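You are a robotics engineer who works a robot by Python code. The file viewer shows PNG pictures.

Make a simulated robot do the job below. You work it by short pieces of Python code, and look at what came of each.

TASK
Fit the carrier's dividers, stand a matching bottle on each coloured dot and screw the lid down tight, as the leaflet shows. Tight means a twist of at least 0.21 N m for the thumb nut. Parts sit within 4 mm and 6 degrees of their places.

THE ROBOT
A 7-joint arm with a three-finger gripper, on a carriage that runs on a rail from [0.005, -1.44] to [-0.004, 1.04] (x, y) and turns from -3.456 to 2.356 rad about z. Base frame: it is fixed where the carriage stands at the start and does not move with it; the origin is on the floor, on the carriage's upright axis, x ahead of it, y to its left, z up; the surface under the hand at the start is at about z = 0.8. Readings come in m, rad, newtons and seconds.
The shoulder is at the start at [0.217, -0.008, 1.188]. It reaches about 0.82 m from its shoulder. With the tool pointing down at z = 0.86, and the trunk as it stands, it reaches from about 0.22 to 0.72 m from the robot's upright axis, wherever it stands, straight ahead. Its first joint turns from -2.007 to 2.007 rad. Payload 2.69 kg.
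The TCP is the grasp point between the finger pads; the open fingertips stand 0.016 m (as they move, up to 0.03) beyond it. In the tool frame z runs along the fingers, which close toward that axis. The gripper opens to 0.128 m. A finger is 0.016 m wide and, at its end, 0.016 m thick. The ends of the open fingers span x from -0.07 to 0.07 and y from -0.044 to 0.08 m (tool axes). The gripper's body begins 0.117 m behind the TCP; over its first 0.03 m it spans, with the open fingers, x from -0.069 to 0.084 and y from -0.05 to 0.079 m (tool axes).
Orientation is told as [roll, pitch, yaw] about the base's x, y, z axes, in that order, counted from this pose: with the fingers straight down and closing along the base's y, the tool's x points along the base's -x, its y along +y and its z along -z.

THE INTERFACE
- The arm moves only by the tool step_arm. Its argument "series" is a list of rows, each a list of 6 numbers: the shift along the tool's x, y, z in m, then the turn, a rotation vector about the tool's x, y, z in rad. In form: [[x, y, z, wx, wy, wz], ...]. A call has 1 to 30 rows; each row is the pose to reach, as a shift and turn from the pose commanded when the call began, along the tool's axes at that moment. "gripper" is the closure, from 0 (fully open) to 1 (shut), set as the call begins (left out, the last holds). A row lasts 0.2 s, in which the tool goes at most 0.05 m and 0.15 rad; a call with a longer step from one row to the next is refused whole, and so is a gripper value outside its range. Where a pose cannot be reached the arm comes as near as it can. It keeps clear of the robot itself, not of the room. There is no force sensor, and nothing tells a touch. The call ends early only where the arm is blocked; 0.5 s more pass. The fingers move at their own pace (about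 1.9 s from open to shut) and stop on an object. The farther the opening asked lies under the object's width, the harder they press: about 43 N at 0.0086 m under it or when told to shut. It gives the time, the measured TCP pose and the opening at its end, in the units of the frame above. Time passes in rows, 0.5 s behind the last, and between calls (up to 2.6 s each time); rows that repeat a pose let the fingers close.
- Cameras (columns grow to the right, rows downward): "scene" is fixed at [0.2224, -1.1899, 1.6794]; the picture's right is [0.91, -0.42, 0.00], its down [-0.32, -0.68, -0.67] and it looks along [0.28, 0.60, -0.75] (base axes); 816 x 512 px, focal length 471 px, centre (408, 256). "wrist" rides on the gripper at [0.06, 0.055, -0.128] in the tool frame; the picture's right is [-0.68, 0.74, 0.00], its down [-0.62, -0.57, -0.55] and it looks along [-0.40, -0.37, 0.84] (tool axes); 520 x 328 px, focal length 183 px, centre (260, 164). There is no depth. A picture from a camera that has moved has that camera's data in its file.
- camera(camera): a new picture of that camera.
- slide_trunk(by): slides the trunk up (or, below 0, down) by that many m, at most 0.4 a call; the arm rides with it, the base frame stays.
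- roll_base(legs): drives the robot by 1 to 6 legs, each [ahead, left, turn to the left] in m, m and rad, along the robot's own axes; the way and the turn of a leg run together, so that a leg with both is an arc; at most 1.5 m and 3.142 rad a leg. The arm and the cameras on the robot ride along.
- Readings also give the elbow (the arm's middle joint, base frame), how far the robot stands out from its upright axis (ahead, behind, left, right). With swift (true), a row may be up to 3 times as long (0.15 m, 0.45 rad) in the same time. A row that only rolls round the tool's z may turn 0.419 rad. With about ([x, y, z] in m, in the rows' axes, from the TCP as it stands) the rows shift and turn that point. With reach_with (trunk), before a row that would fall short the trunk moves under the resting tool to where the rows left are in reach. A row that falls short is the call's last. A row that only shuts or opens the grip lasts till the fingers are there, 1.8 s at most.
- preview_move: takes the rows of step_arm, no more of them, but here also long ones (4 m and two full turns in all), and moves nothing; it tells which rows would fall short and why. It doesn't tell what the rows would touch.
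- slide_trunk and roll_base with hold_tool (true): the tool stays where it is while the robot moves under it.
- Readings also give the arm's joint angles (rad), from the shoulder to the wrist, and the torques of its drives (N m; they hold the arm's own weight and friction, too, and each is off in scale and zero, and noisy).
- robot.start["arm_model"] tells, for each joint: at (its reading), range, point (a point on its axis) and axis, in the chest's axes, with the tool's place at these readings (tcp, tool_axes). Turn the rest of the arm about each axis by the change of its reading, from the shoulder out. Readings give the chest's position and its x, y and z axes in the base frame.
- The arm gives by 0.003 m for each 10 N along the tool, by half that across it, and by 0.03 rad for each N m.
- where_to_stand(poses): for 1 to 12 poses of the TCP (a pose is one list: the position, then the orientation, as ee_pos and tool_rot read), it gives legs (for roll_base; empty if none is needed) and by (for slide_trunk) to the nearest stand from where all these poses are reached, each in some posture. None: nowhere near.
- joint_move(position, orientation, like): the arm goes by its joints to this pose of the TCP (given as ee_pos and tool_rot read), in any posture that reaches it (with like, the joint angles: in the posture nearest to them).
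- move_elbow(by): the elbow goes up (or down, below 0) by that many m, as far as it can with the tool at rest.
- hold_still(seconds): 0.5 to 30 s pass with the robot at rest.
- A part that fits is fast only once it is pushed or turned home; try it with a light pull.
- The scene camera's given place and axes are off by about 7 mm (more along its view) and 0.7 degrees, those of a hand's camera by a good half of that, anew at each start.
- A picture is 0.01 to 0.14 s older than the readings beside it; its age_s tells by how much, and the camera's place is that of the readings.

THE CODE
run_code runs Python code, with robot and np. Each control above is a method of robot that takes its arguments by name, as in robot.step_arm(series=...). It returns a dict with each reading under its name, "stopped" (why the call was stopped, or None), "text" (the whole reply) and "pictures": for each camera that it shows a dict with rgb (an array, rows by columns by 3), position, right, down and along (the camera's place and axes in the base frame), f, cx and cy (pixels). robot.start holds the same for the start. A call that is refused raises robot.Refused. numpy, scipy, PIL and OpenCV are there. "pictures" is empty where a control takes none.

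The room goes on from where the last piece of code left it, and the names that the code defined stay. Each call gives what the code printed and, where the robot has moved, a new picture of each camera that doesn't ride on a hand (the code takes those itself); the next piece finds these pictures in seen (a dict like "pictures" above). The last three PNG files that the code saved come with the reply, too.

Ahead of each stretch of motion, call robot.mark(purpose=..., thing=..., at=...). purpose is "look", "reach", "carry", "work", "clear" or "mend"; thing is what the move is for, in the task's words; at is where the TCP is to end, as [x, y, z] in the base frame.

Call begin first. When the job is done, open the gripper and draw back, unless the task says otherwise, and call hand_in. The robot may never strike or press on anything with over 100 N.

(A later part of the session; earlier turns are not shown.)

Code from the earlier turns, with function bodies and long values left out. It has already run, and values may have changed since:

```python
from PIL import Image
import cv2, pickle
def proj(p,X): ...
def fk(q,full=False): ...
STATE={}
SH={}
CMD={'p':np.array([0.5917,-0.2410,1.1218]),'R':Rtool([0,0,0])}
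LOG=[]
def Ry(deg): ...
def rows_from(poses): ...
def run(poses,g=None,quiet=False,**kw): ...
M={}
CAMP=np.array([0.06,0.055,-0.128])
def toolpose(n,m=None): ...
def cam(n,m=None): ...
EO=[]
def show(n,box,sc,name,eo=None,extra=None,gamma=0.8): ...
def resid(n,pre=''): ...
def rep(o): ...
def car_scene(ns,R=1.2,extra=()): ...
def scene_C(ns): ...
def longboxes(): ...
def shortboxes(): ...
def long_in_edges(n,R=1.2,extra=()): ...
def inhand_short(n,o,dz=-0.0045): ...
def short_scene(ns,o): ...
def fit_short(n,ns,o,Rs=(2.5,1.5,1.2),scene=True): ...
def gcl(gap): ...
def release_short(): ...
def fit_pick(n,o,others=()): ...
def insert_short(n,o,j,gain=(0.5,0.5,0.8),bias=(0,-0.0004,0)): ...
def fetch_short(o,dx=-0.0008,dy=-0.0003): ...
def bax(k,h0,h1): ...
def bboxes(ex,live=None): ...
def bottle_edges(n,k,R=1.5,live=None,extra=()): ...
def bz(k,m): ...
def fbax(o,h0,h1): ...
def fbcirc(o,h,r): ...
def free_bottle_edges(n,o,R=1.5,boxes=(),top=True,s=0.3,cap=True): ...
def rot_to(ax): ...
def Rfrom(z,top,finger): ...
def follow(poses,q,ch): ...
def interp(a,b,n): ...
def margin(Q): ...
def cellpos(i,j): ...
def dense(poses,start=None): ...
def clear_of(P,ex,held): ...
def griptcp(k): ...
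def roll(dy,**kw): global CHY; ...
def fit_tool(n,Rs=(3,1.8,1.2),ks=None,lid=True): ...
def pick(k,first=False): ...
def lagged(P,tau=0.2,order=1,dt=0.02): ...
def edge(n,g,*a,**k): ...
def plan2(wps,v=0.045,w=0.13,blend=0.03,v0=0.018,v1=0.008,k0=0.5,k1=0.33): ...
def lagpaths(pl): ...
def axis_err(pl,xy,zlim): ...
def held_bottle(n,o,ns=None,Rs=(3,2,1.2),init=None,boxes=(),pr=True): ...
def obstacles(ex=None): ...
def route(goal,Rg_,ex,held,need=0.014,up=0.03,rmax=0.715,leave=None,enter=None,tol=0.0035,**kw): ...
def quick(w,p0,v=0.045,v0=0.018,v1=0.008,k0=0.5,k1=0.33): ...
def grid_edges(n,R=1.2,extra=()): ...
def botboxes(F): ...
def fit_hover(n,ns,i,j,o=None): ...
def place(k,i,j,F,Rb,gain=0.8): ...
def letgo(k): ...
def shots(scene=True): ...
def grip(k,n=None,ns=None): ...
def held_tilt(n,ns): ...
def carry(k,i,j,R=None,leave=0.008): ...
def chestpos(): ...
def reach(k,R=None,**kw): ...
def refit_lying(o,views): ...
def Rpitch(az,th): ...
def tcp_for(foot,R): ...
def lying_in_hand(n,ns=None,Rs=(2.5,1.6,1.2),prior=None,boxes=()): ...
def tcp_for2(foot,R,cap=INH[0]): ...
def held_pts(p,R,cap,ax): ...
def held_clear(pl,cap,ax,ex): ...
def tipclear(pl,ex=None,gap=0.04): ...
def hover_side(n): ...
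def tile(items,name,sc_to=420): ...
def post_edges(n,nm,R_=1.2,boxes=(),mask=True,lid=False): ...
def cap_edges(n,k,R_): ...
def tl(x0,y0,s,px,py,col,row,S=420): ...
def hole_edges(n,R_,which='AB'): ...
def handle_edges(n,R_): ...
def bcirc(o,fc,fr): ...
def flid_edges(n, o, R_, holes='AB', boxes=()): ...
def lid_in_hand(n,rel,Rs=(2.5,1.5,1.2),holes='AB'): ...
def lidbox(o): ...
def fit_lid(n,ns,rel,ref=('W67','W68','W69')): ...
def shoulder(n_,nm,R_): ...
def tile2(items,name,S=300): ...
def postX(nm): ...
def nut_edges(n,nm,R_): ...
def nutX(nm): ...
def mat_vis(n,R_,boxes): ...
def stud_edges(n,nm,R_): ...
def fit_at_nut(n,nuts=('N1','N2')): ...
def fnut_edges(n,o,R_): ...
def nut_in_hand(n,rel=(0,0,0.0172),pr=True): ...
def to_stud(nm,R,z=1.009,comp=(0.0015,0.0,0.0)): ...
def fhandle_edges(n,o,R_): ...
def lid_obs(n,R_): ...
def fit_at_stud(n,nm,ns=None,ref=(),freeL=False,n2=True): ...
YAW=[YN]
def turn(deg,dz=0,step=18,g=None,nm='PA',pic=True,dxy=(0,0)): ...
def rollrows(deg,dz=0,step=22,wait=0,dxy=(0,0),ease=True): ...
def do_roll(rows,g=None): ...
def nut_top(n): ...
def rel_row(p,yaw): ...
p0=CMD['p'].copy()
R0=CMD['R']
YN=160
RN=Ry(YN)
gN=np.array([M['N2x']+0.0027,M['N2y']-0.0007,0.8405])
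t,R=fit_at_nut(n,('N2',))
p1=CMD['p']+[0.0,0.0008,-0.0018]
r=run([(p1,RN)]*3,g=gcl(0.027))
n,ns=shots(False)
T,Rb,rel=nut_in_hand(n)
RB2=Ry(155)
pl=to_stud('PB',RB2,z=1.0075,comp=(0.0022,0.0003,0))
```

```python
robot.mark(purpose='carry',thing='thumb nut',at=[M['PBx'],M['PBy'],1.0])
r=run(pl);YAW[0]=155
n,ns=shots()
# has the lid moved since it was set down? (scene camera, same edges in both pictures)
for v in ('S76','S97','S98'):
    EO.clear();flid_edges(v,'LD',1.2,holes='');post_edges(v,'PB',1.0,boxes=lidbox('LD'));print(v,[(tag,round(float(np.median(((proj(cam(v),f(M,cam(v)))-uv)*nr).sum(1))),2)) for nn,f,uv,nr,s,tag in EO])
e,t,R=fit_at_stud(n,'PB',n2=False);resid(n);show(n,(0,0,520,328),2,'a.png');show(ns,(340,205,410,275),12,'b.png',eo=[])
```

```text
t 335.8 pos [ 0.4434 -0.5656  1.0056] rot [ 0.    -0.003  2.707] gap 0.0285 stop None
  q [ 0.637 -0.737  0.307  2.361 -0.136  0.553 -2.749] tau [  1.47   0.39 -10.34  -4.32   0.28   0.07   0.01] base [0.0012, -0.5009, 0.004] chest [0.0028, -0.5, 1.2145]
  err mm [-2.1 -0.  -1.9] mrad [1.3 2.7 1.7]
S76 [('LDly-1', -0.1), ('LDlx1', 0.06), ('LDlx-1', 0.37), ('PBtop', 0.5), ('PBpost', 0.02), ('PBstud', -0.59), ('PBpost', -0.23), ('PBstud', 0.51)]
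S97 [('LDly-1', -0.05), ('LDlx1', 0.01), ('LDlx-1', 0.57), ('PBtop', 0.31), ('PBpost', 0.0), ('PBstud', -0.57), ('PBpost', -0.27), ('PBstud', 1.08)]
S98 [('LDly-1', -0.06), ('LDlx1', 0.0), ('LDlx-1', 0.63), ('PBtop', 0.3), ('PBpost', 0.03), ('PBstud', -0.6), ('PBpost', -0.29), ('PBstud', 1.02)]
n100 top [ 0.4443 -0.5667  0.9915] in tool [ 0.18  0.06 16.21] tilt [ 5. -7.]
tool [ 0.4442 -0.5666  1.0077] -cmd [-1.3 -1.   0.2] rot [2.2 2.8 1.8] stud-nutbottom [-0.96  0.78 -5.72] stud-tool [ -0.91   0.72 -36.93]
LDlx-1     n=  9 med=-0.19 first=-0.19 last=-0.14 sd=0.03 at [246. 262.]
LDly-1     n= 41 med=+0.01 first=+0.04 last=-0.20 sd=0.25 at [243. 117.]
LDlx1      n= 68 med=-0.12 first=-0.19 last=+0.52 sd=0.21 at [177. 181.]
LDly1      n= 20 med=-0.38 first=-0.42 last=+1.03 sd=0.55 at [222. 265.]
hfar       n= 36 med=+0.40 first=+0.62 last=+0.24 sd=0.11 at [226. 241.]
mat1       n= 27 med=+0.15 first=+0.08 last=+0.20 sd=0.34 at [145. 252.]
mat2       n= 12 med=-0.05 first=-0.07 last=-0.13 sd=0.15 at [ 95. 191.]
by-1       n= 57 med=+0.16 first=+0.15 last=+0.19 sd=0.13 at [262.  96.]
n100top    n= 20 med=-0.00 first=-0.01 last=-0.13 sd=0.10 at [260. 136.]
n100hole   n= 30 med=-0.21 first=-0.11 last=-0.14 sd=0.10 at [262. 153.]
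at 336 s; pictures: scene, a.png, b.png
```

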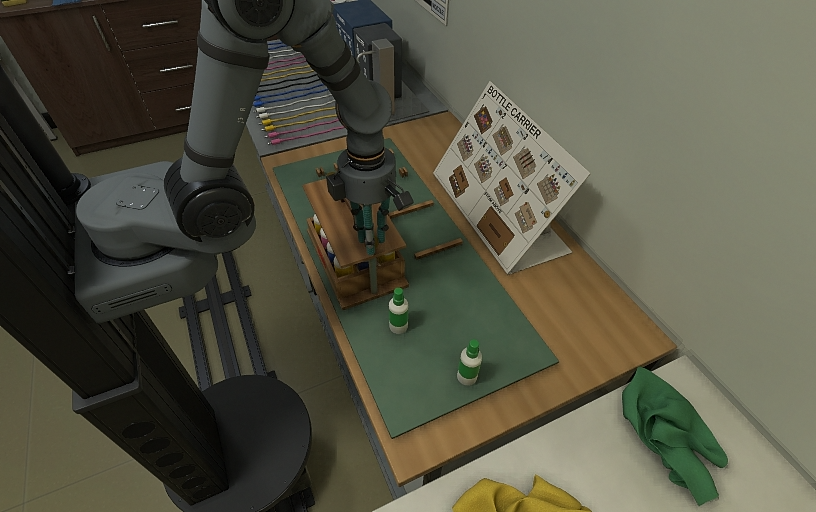

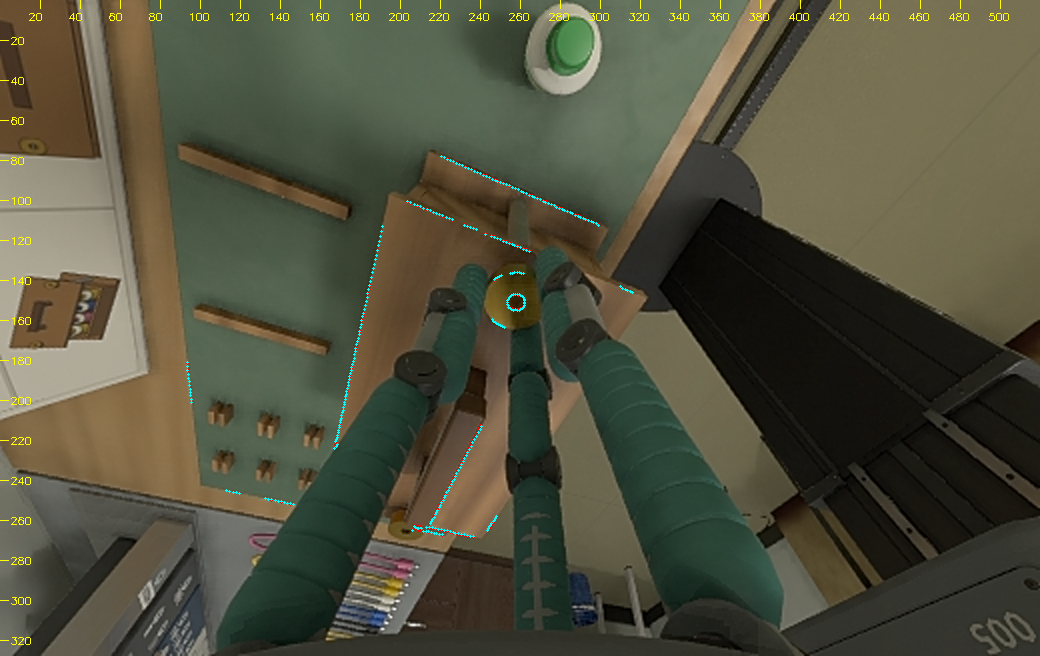

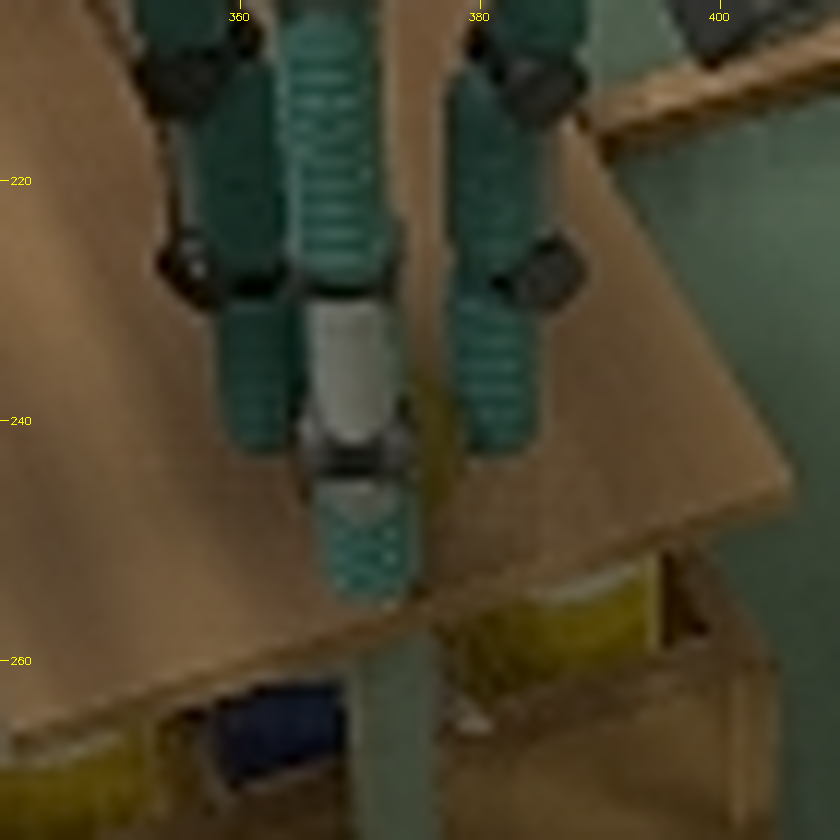

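```python
p0=CMD['p'].copy();d=np.array([-0.0008,0.0006])
r=run([(p0+[d[0],d[1],-z],RB2) for z in (0.002,0.0045,0.007,0.0095,0.0115,0.0128)])
n,ns=shots();e,t,R=fit_at_stud(n,'PB',n2=False);nut_top(n);tile([(n,t+[0,0,-0.02],0.04),(ns,t+[0,0,-0.025],0.05)],'a.png',420)
```

```text
t 337.1 pos [ 0.4427 -0.5663  0.9963] rot [-0.001  0.     2.706] gap 0.0285 stop None
  q [ 0.637 -0.742  0.337  2.377 -0.124  0.494 -2.726] tau [-0.53 -0.91 -8.3  -2.45  0.52  0.35 -0.03] base [0.0012, -0.5009, 0.004] chest [0.0021, -0.5004, 1.2147]
  err mm [-2.  -1.3  1.6] mrad [ 0.9 -0.4  0.7]
n101 top [ 0.4435 -0.5669  0.9816] in tool [ 0.18  0.17 16.31] tilt [  2. -10.]
tool [ 0.4434 -0.5667  0.9979] -cmd [-1.3 -1.8  3.2] rot [ 2.1 -0.6  0.5] stud-nutbottom [-0.21  1.04  4.15] stud-tool [ -0.1    0.87 -27.15]
   nut top 0.9811 rel 16.75
at 337 s; pictures: scene, a.png
```

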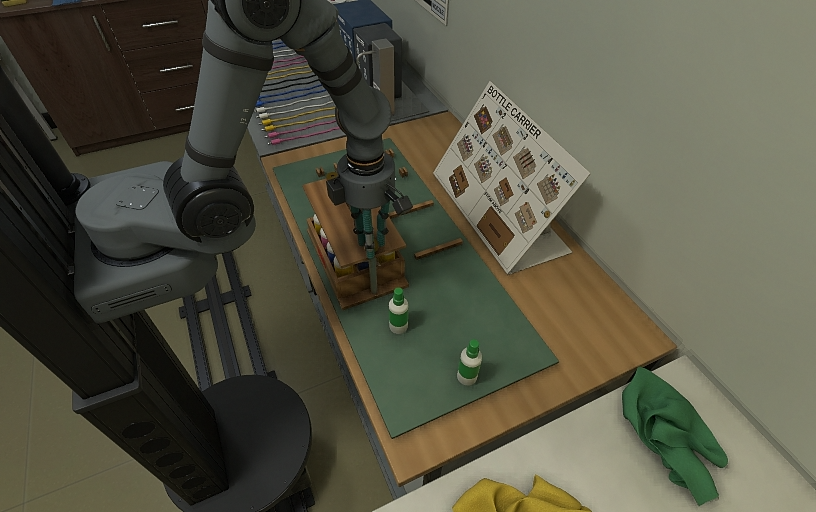

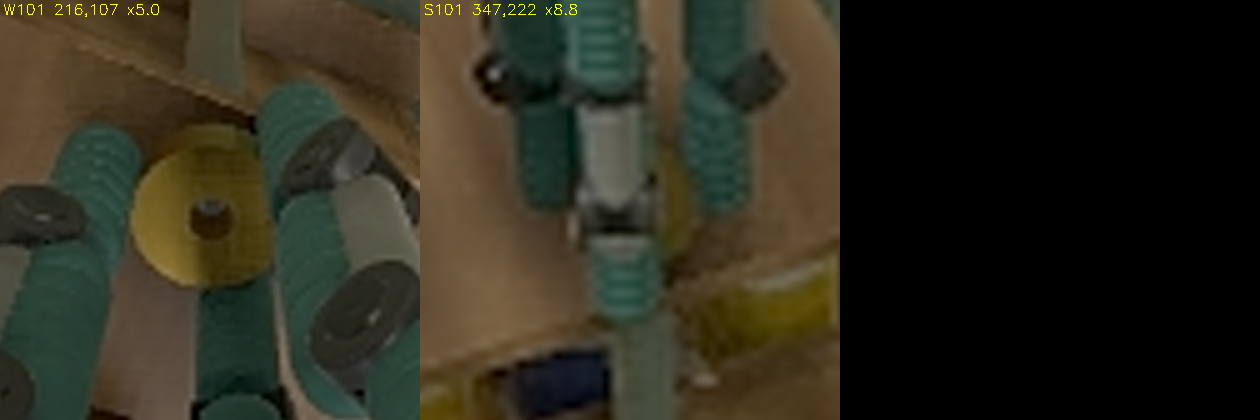

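```python
M['PBx'],M['PBy']=0.4434,-0.5666
robot.mark(purpose='work',thing='thumb nut',at=[M['PBx'],M['PBy'],0.993])
rows=rollrows(320,dz=0.0002,step=21,dxy=(0,-0.0007));t=robot.preview_move(series=rows)['text'];print(t);assert t.startswith('every row')
r,er=do_roll(rows)
n,ns=shots();e,t,R=fit_at_stud(n,'PB',n2=False);nut_top(n);tile([(n,t+[0,0,-0.02],0.04),(ns,t+[0,0,-0.025],0.05),(n,t+[0,0,-0.02],0.16)],'a.png',420)
```

```text
every row is in reach
t 340.8 yaw -165.0 q [-0.131, 0.511, 0.316, 2.436, -0.098, 0.459, 2.367] tau [0.73, 0.67, -9.23, -3.74, 0.23, -0.03, 0.01] 
   rot err [8.4 3.3 0.8] pos err [-1.8 -1.4 -1. ] gap 0.0285 None
n102 top [ 0.4429 -0.5665  0.9799] in tool [-0.11 -0.16 15.8 ] tilt [ 10. -10.]
tool [ 0.4431 -0.5668  0.9957] -cmd [-1.6 -1.1  1.2] rot [9.4 3.8 1.4] stud-nutbottom [ 0.58 -0.22  5.83] stud-tool [  0.32   0.19 -24.97]
   nut top 0.9802 rel 15.46
at 341 s; pictures: scene, a.png
```

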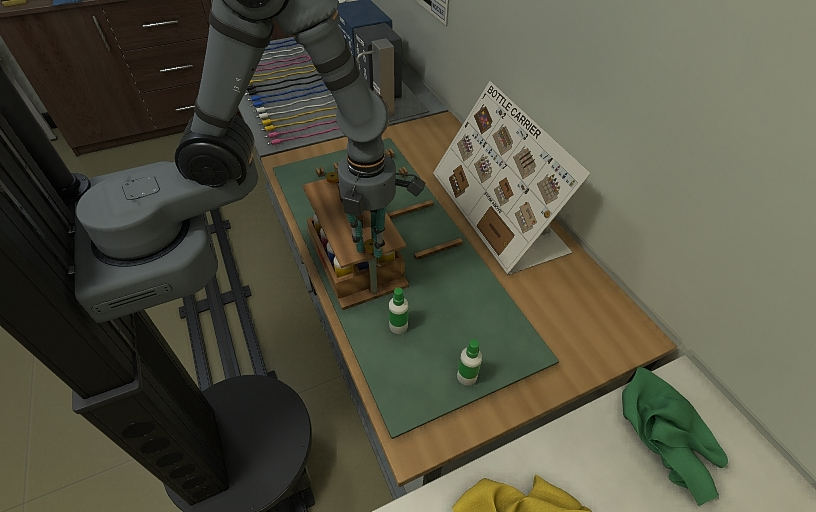

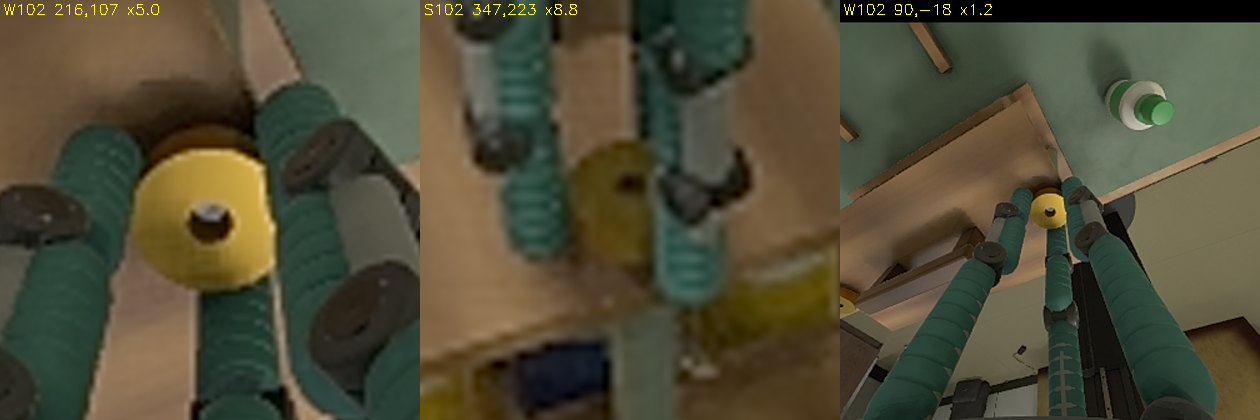

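```python
def stroke(deg,back,g=0.0275,nm='PB',top=None):
    dz=CMD['p'][2]-(top+0.0170)
    rows=rollrows(-back,dz=dz,wait=1);t=robot.preview_move(series=rows)['text'];assert t.startswith('every row'),t
    r,er=do_roll(rows,g=gcl(0.039));assert r['finger_gap']>0.037
    n,ns=shots();e,t,R=fit_at_stud(n,nm,n2=False);d=np.array([M[nm+'x'],M[nm+'y']])-t[:2];assert np.abs(d).max()<0.002
    rows=rollrows(deg,dz=0.00125*deg/360+0.0002,wait=1,step=21);t=robot.preview_move(series=rows)['text'];assert t.startswith('every row'),t
    r,er=do_roll(rows,g=gcl(g))
    n,ns=shots();e,t,R=fit_at_stud(n,nm,n2=False);top=nut_top(n);tile([(n,t+[0,0,-0.02],0.04),(ns,t+[0,0,-0.025],0.05),(n,t+[0,0,-0.02],0.16)],'a.png',420)
    return top,r,er
top,r,er=stroke(330,320,top=0.9802)
assert r['joint torques'][6]<0.12 and top<0.9797
top,r,er=stroke(330,330,top=top)
```

```text
t 344.9 yaw 155.0 q [0.653, -0.763, 0.34, 2.372, -0.12, 0.499, -2.731] tau [0.41, 0.05, -9.97, -4.14, 0.37, 0.01, -0.09] 
   rot err [3.6 0.5 0.7] pos err [-1.6  0.2 -1.8] gap 0.0383 None
n103 top [ 0.4432 -0.5668  0.9803] in tool [ 0.68  0.24 17.07] tilt [ 2. -9.]
tool [ 0.4428 -0.5663  0.9974] -cmd [-1.9 -0.7  0.2] rot [4.3 1.1 1.4] stud-nutbottom [0.17 0.11 5.4 ] stud-tool [  0.65  -0.25 -26.67]
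t 349.1 yaw -175.0 q [-0.145, 0.531, 0.311, 2.44, -0.099, 0.452, 2.543] tau [0.75, 0.39, -9.06, -3.33, 0.44, 0.16, -0.01] 
   rot err [ 6.3 -3.5  0.3] pos err [-1.9  0.9 -1.8] gap 0.0292 None
n104 top [ 0.4435 -0.5669  0.9794] in tool [ 0.27  0.26 16.6 ] tilt [ -0. -10.]
tool [ 0.4431 -0.5668  0.996 ] -cmd [-1.5 -1.2  0.1] rot [ 6.3 -3.3  0.7] stud-nutbottom [-0.13  0.24  6.33] stud-tool [  0.26   0.21 -25.27]
   nut top 0.9787 rel 17.28
t 353.5 yaw 155.0 q [0.66, -0.773, 0.347, 2.367, -0.124, 0.499, -2.728] tau [1.35, 0.23, -9.88, -4.18, 0.43, 0.12, -0.07] 
   rot err [1.7 3.6 9.7] pos err [-2.1  1.3 -1.6] gap 0.0393 None
n105 top [ 0.4439 -0.5669  0.9791] in tool [ 0.55  0.14 17.08] tilt [ 2. -8.]
tool [ 0.4435 -0.5666  0.9962] -cmd [-1.2 -1.   0.5] rot [2.6 2.9 8.7] stud-nutbottom [-0.42  0.29  6.63] stud-tool [ -0.07   0.02 -25.45]
t 358.0 yaw -175.0 q [-0.185, 0.59, 0.325, 2.419, -0.11, 0.464, 2.525] tau [1.55, -0.06, -9.79, -3.96, 0.2, 0.01, -0.14] 
   rot err [2.7 3.3 1.3] pos err [-1.5 -0.3 -0.5] gap 0.0292 None
n106 top [ 0.4437 -0.5669  0.9788] in tool [ 0.26  0.36 16.68] tilt [ 6. -7.]
tool [ 0.4434 -0.5666  0.9955] -cmd [-1.2 -1.   1.2] rot [3.7 3.2 1.6] stud-nutbottom [-0.22  0.24  6.88] stud-tool [ -0.03   0.02 -24.8 ]
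   nut top 0.9781 rel 17.48
at 358 s; pictures: scene, a.png
```

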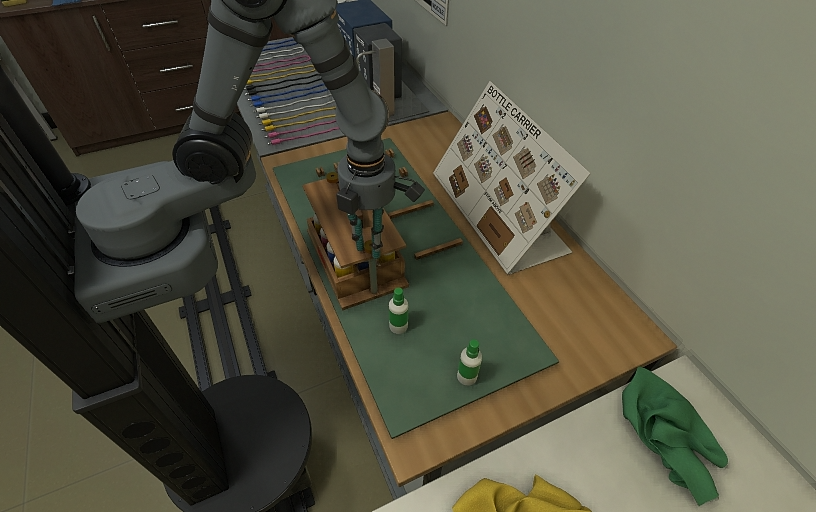

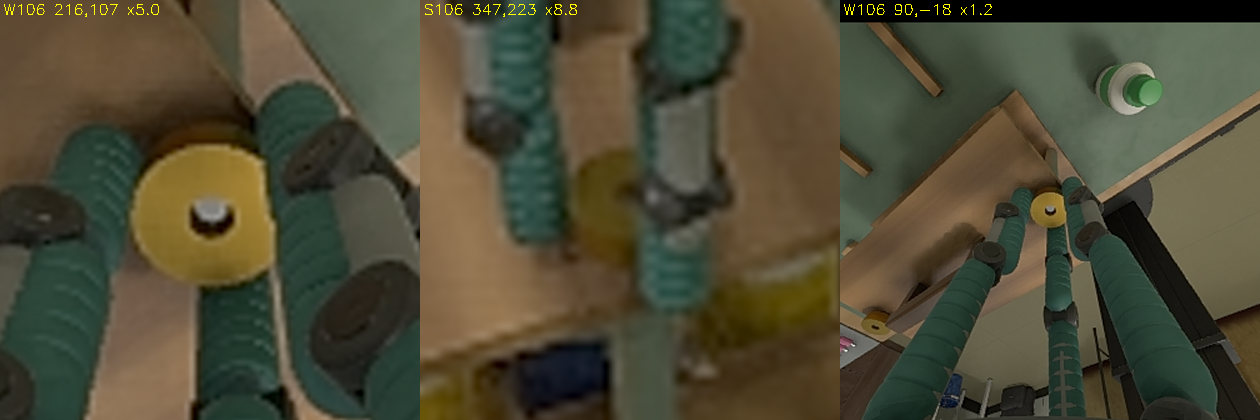

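```python
top,r,er=stroke(330,330,g=0.028,top=0.9779)
```

```text
t 362.1 yaw 155.0 q [0.637, -0.735, 0.342, 2.379, -0.117, 0.492, -2.744] tau [0.62, 0.82, -9.48, -3.79, 0.23, 0.04, -0.01] 
   rot err [2.6 3.2 6.7] pos err [-2.  -1.3  0.4] gap 0.0387 None
n107 top [ 0.4435 -0.5672  0.9789] in tool [ 0.68  0.24 17.38] tilt [ 3. -6.]
tool [ 0.443  -0.5668  0.9963] -cmd [-1.6 -1.1  1.4] rot [3.7 2.9 6.5] stud-nutbottom [-0.05  0.56  6.84] stud-tool [  0.38   0.18 -25.54]
t 366.3 yaw -175.0 q [-0.215, 0.639, 0.332, 2.409, -0.103, 0.469, 2.501] tau [0.7, 0.59, -9.65, -3.71, 0.29, 0.01, 0.01] 
   rot err [ 6.8  2.6 -3.7] pos err [-2.3 -0.  -0.9] gap 0.0293 None
n108 top [ 0.4434 -0.567   0.9777] in tool [ 0.37  0.29 17.09] tilt [ 3. -7.]
tool [ 0.443  -0.5668  0.9948] -cmd [-1.6 -1.2  1.2] rot [ 7.7  2.7 -3.2] stud-nutbottom [0.06 0.26 8.02] stud-tool [  0.37   0.25 -24.07]
   nut top 0.9769 rel 17.95
at 366 s; pictures: scene, a.png
```

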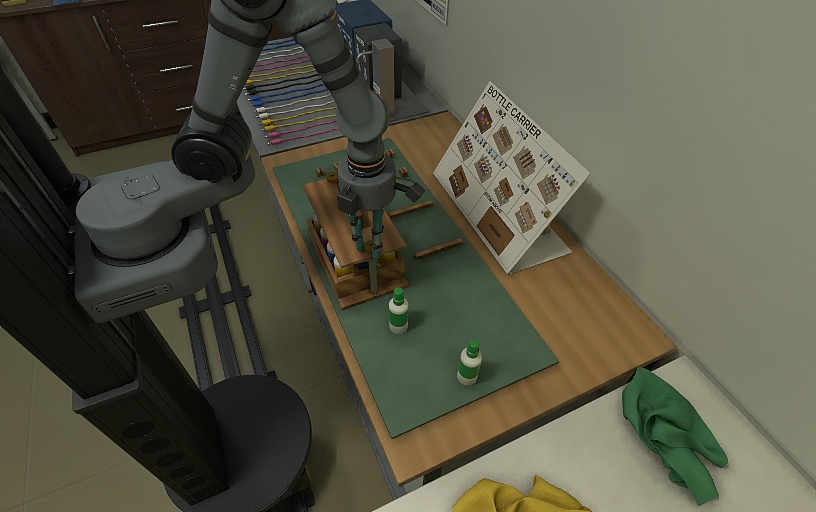

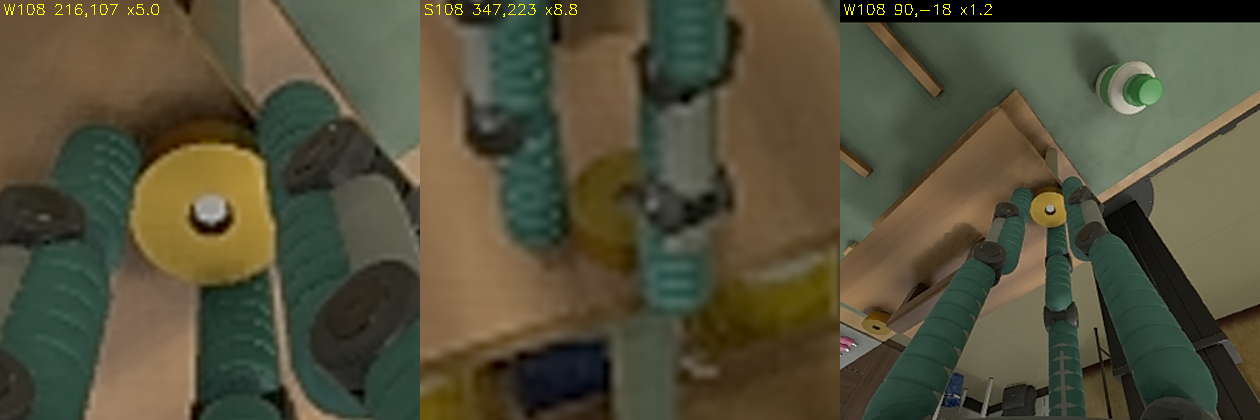

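```python
rows=rollrows(-330,dz=CMD['p'][2]-(0.9769+0.0163),wait=1);r,er=do_roll(rows,g=gcl(0.039));assert r['finger_gap']>0.037
for i in range(3):
    r,er=do_roll(rollrows(110,dz=0.0004,wait=1 if i==0 else 0,step=20),g=gcl(0.0274))
    if r['joint torques'][6]>0.09 or er[2]>0.0085: break
n,ns=shots();e,t,R=fit_at_stud(n,'PB',n2=False);nut_top(n);resid(n,'LD');tile([(n,t+[0,0,-0.02],0.04),(ns,t+[0,0,-0.025],0.05),(n,t+[0,0,-0.02],0.16)],'a.png',420)
```

```text
t 370.4 yaw 155.0 q [0.654, -0.761, 0.353, 2.367, -0.112, 0.494, -2.744] tau [0.24, 0.1, -10.57, -3.81, 0.35, 0.04, 0.0] 
   rot err [3.8 5.9 5.7] pos err [-1.8  0.5 -1. ] gap 0.0391 None
t 372.6 yaw 45.0 q [0.419, -0.4, 0.307, 2.463, -0.099, 0.429, -0.92] tau [0.69, 0.62, -9.51, -3.89, 0.37, 0.24, 0.03] 
   rot err [ 3.5  0.7 -2.4] pos err [-1.1 -1.   0.1] gap 0.0292 None
t 374.3 yaw -65.0 q [0.127, 0.091, 0.297, 2.489, -0.082, 0.419, 0.789] tau [0.67, 0.89, -8.56, -3.68, 0.38, 0.13, 0.2] 
   rot err [10.8  2.8 -0.5] pos err [-1.  -1.1  0.2] gap 0.0295 None
n109 top [ 0.4432 -0.5656  0.976 ] in tool [ 0.38  0.26 16.49] tilt [ 3. -4.]
tool [ 0.4432 -0.5662  0.9925] -cmd [-1.4 -0.6  0.1] rot [10.9  3.  -0.3] stud-nutbottom [ 0.21 -1.19  9.74] stud-tool [  0.18  -0.39 -21.75]
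   nut top 0.9752 rel 17.31
LDlx-1     n= 66 med=-0.06 first=+0.10 last=-0.75 sd=0.26 at [157.  98.]
LDly-1     n= 20 med=-0.04 first=-0.36 last=-0.06 sd=0.46 at [310. 143.]
LDlx1      n= 43 med=-0.03 first=-0.11 last=-0.14 sd=0.19 at [326.  73.]
at 374 s; pictures: scene, a.png
```

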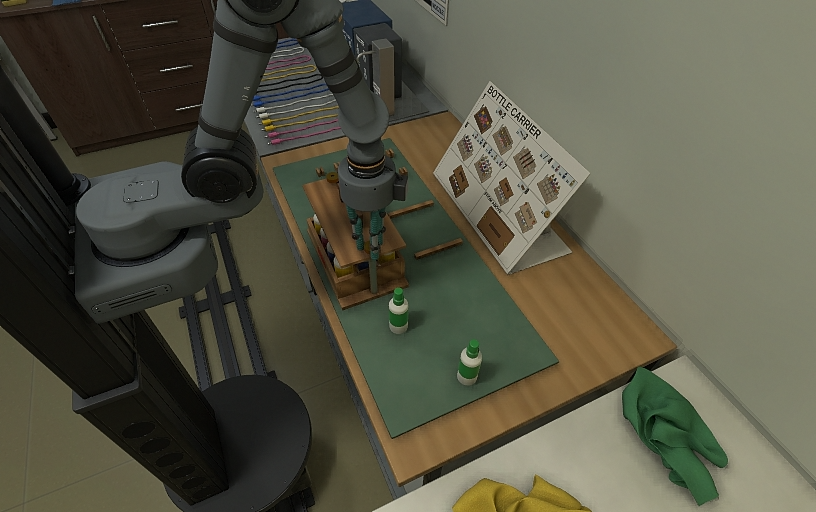

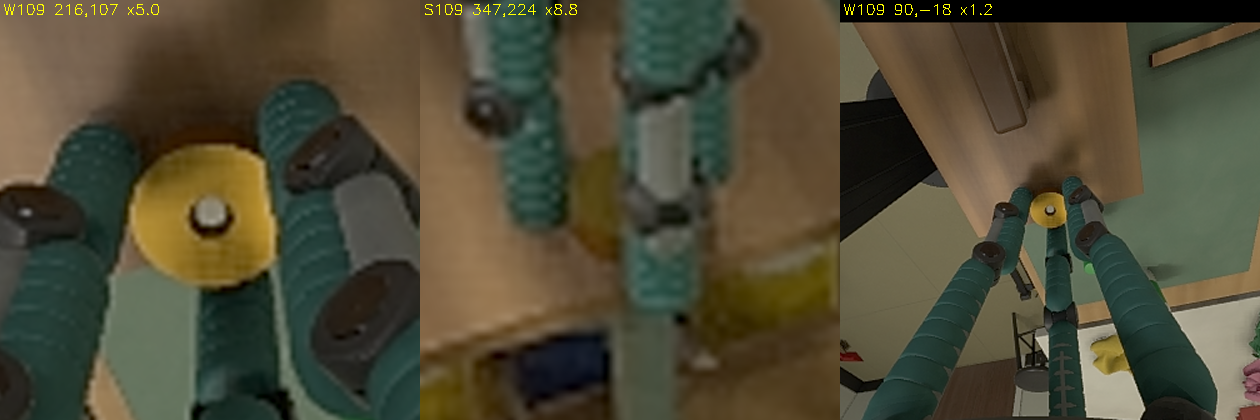

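```python
r,er=do_roll(rollrows(25,dz=0.0,wait=1,step=9),g=gcl(0.0243))
n,ns=shots();e,t,R=fit_at_stud(n,'PB',n2=False);nut_top(n);resid(n,'LD');tile([(n,t+[0,0,-0.02],0.04),(ns,t+[0,0,-0.025],0.05),(n,t+[0,0,-0.02],0.16)],'a.png',420)
```

```text
t 375.7 yaw -90.0 q [0.051, 0.211, 0.3, 2.482, -0.099, 0.421, 1.185] tau [1.23, 0.71, -9.1, -3.64, 0.74, 0.27, 0.38] 
   rot err [ 2.   3.  11.8] pos err [-1.  -0.9  0.1] gap 0.0287 None
n110 top [ 0.4433 -0.5652  0.9765] in tool [ 0.38  0.28 16.48] tilt [7. 4.]
tool [ 0.4431 -0.5657  0.993 ] -cmd [-1.5  0.   0.6] rot [ 2.4  3.2 12.4] stud-nutbottom [ 0.11 -1.4   9.25] stud-tool [  0.28  -0.95 -22.22]
   nut top 0.9756 rel 17.32
LDlx-1     n= 80 med=-0.29 first=+0.15 last=-1.07 sd=0.50 at [122. 111.]
LDly-1     n= 23 med=-0.10 first=+0.22 last=-0.14 sd=0.27 at [305. 125.]
LDlx1      n= 38 med=+0.01 first=+0.06 last=-0.06 sd=0.22 at [293.  53.]
at 376 s; pictures: scene, a.png
```

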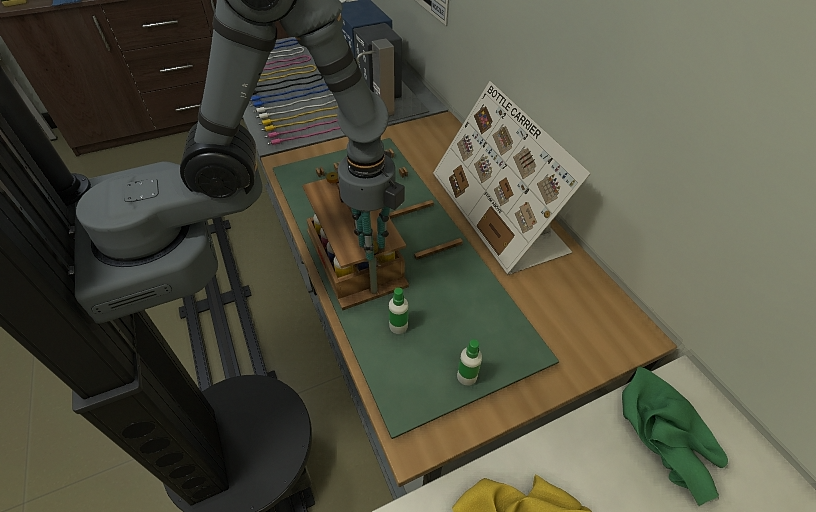

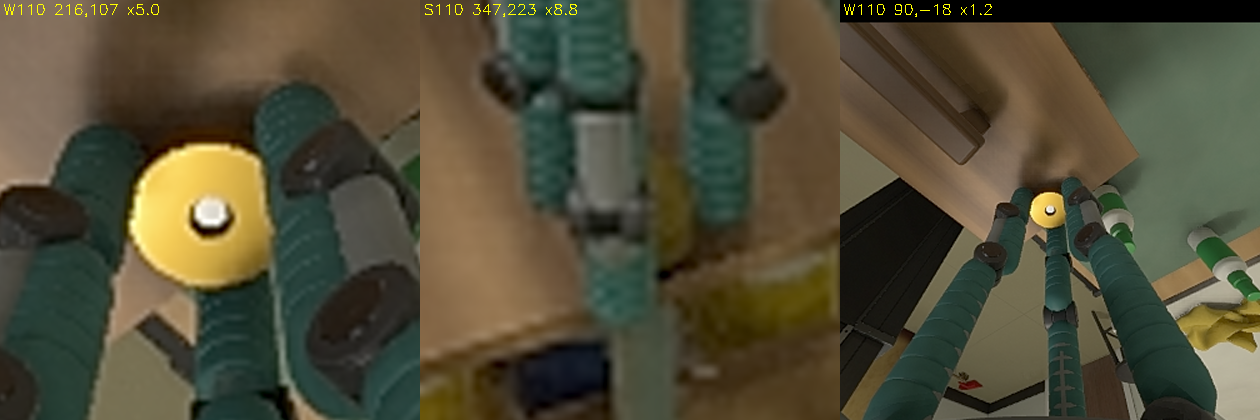

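```python
p0=CMD['p'].copy();R0=CMD['R'];pe=np.array([0.455,-0.58,1.14])
robot.mark(purpose='clear',thing='thumb nut',at=list(pe))
r=run([(p0+[0,0,z],R0) for z in (0,0.005,0.025,0.055)],g=gcl(0.044));assert r['finger_gap']>0.04
pl=plan2([(pe,R0)],v=0.04,v0=0.025,v1=0.015);r=run(pl,g=0.0)
n,ns=shots();show(n,(0,0,520,328),2,'a.png',eo=[]);show(ns,(280,140,440,320),5,'b.png',eo=[])
```

```text
t 377.4 pos [ 0.441  -0.5661  1.0465] rot [-0.003  0.003 -1.565] gap 0.0439 stop None
  q [ 0.065  0.19   0.106  2.41  -0.183  0.728  1.121] tau [ 0.98  0.24 -7.66 -5.43  0.32 -0.01 -0.02] base [0.0012, -0.5009, 0.004] chest [0.0025, -0.5002, 1.2139]
  err mm [-3.7 -0.4 -0.9] mrad [3.  3.  5.8]
t 378.7 pos [ 0.4533 -0.5814  1.139 ] rot [ 0.003  0.005 -1.569] gap 0.1279 stop None
  q [ 0.12   0.148 -0.047  2.128 -0.339  1.244  0.953] tau [ 0.75  0.27 -6.79 -7.05  0.21  0.07 -0.09] base [0.0012, -0.5009, 0.004] chest [0.0024, -0.5, 1.2139]
  err mm [-1.7 -1.4 -1. ] mrad [ 5.  -3.   1.8]
at 379 s; pictures: scene, a.png, b.png
```

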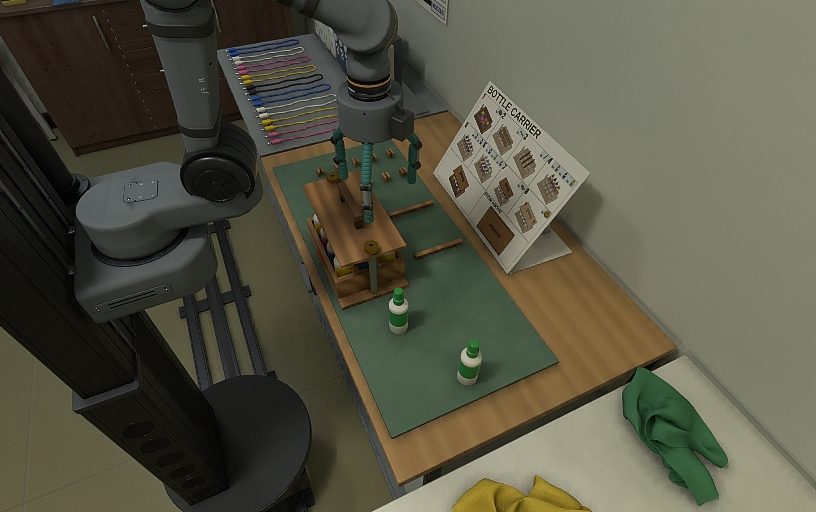

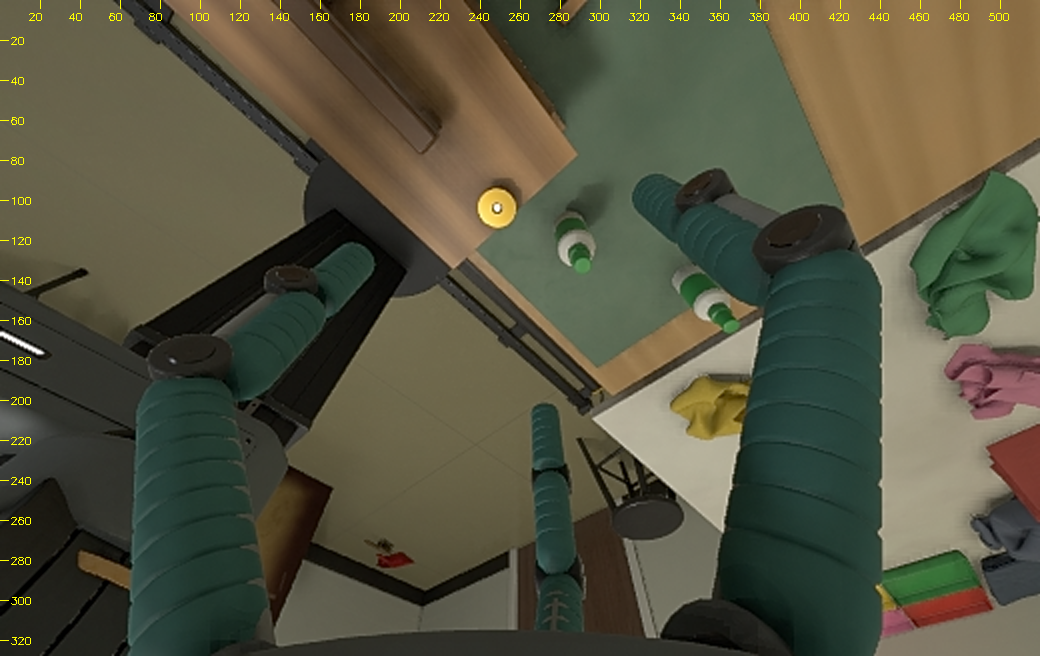

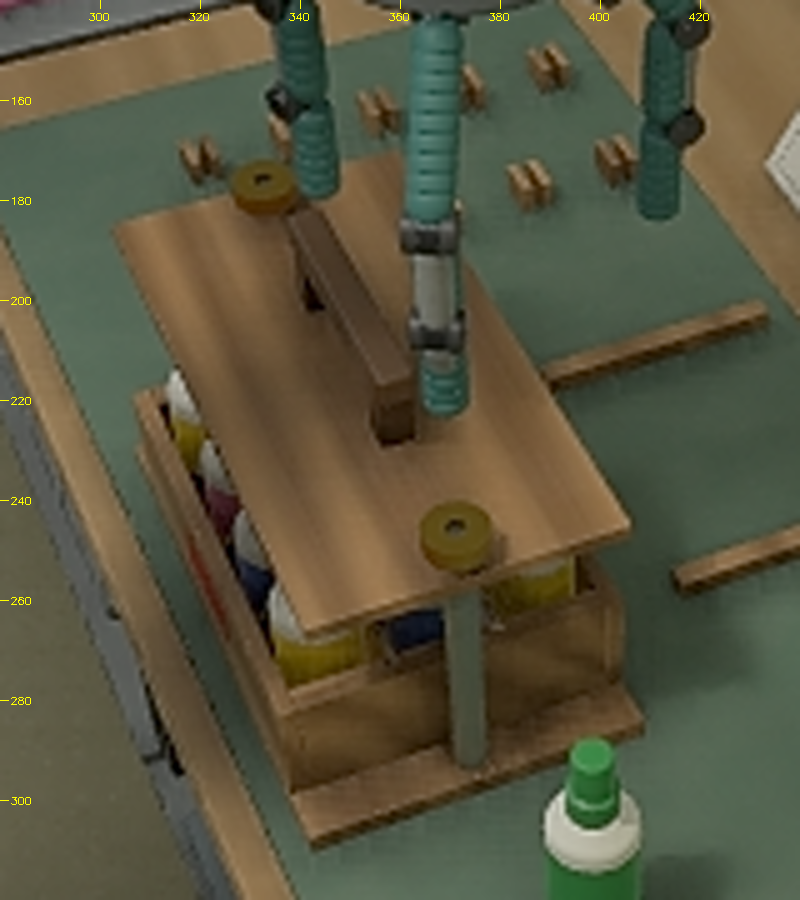

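```python
a=np.array(robot.start['pictures']['scene']['rgb']).astype(float);b=np.array(SH[ns]['rgb']).astype(float)
d=np.abs(cv2.GaussianBlur(a,(3,3),0)-cv2.GaussianBlur(b,(3,3),0)).max(2)
Image.fromarray(np.vstack([a.astype(np.uint8),np.repeat(np.clip(d*4,0,255).astype(np.uint8)[...,None],3,2)])).save('a.png')
c97=np.array(SH['S97']['rgb']).astype(float);print('nut 1 patch diff',np.abs(c97[172:184,326:337]-b[172:184,326:337]).mean())
```

```text
nut 1 patch diff 6.306818181818182
at 379 s; pictures: a.png
```

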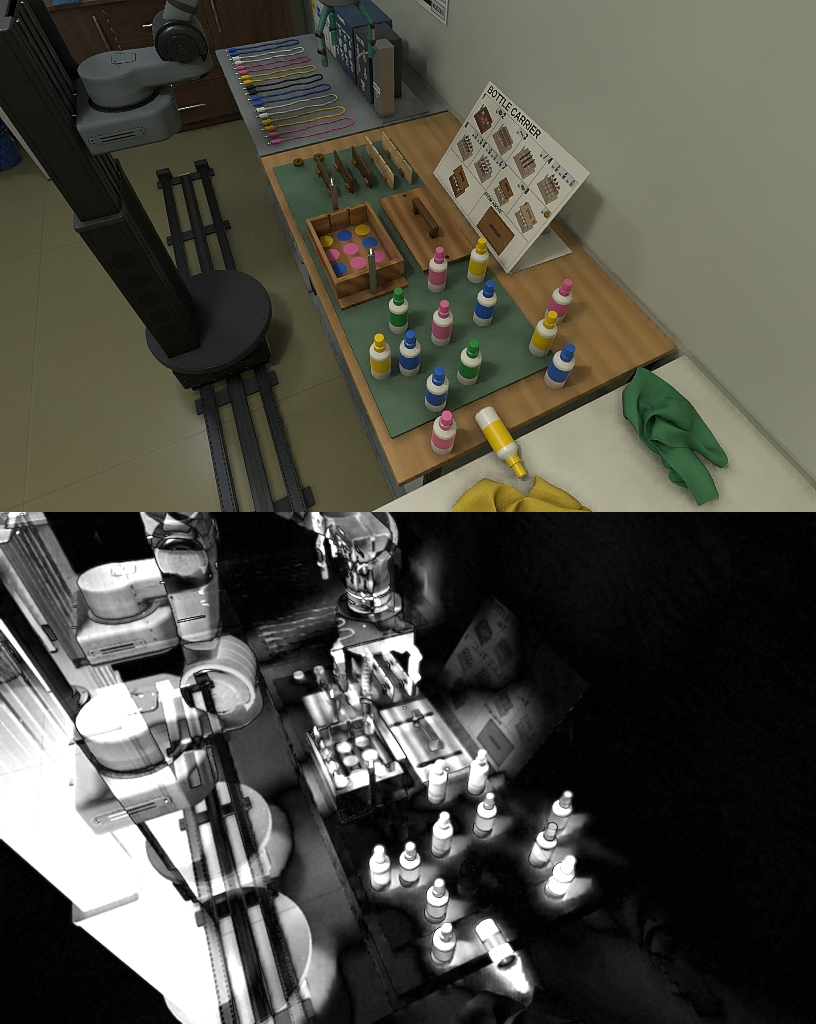

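Request:
hand_in()

```text
Handed in.
```

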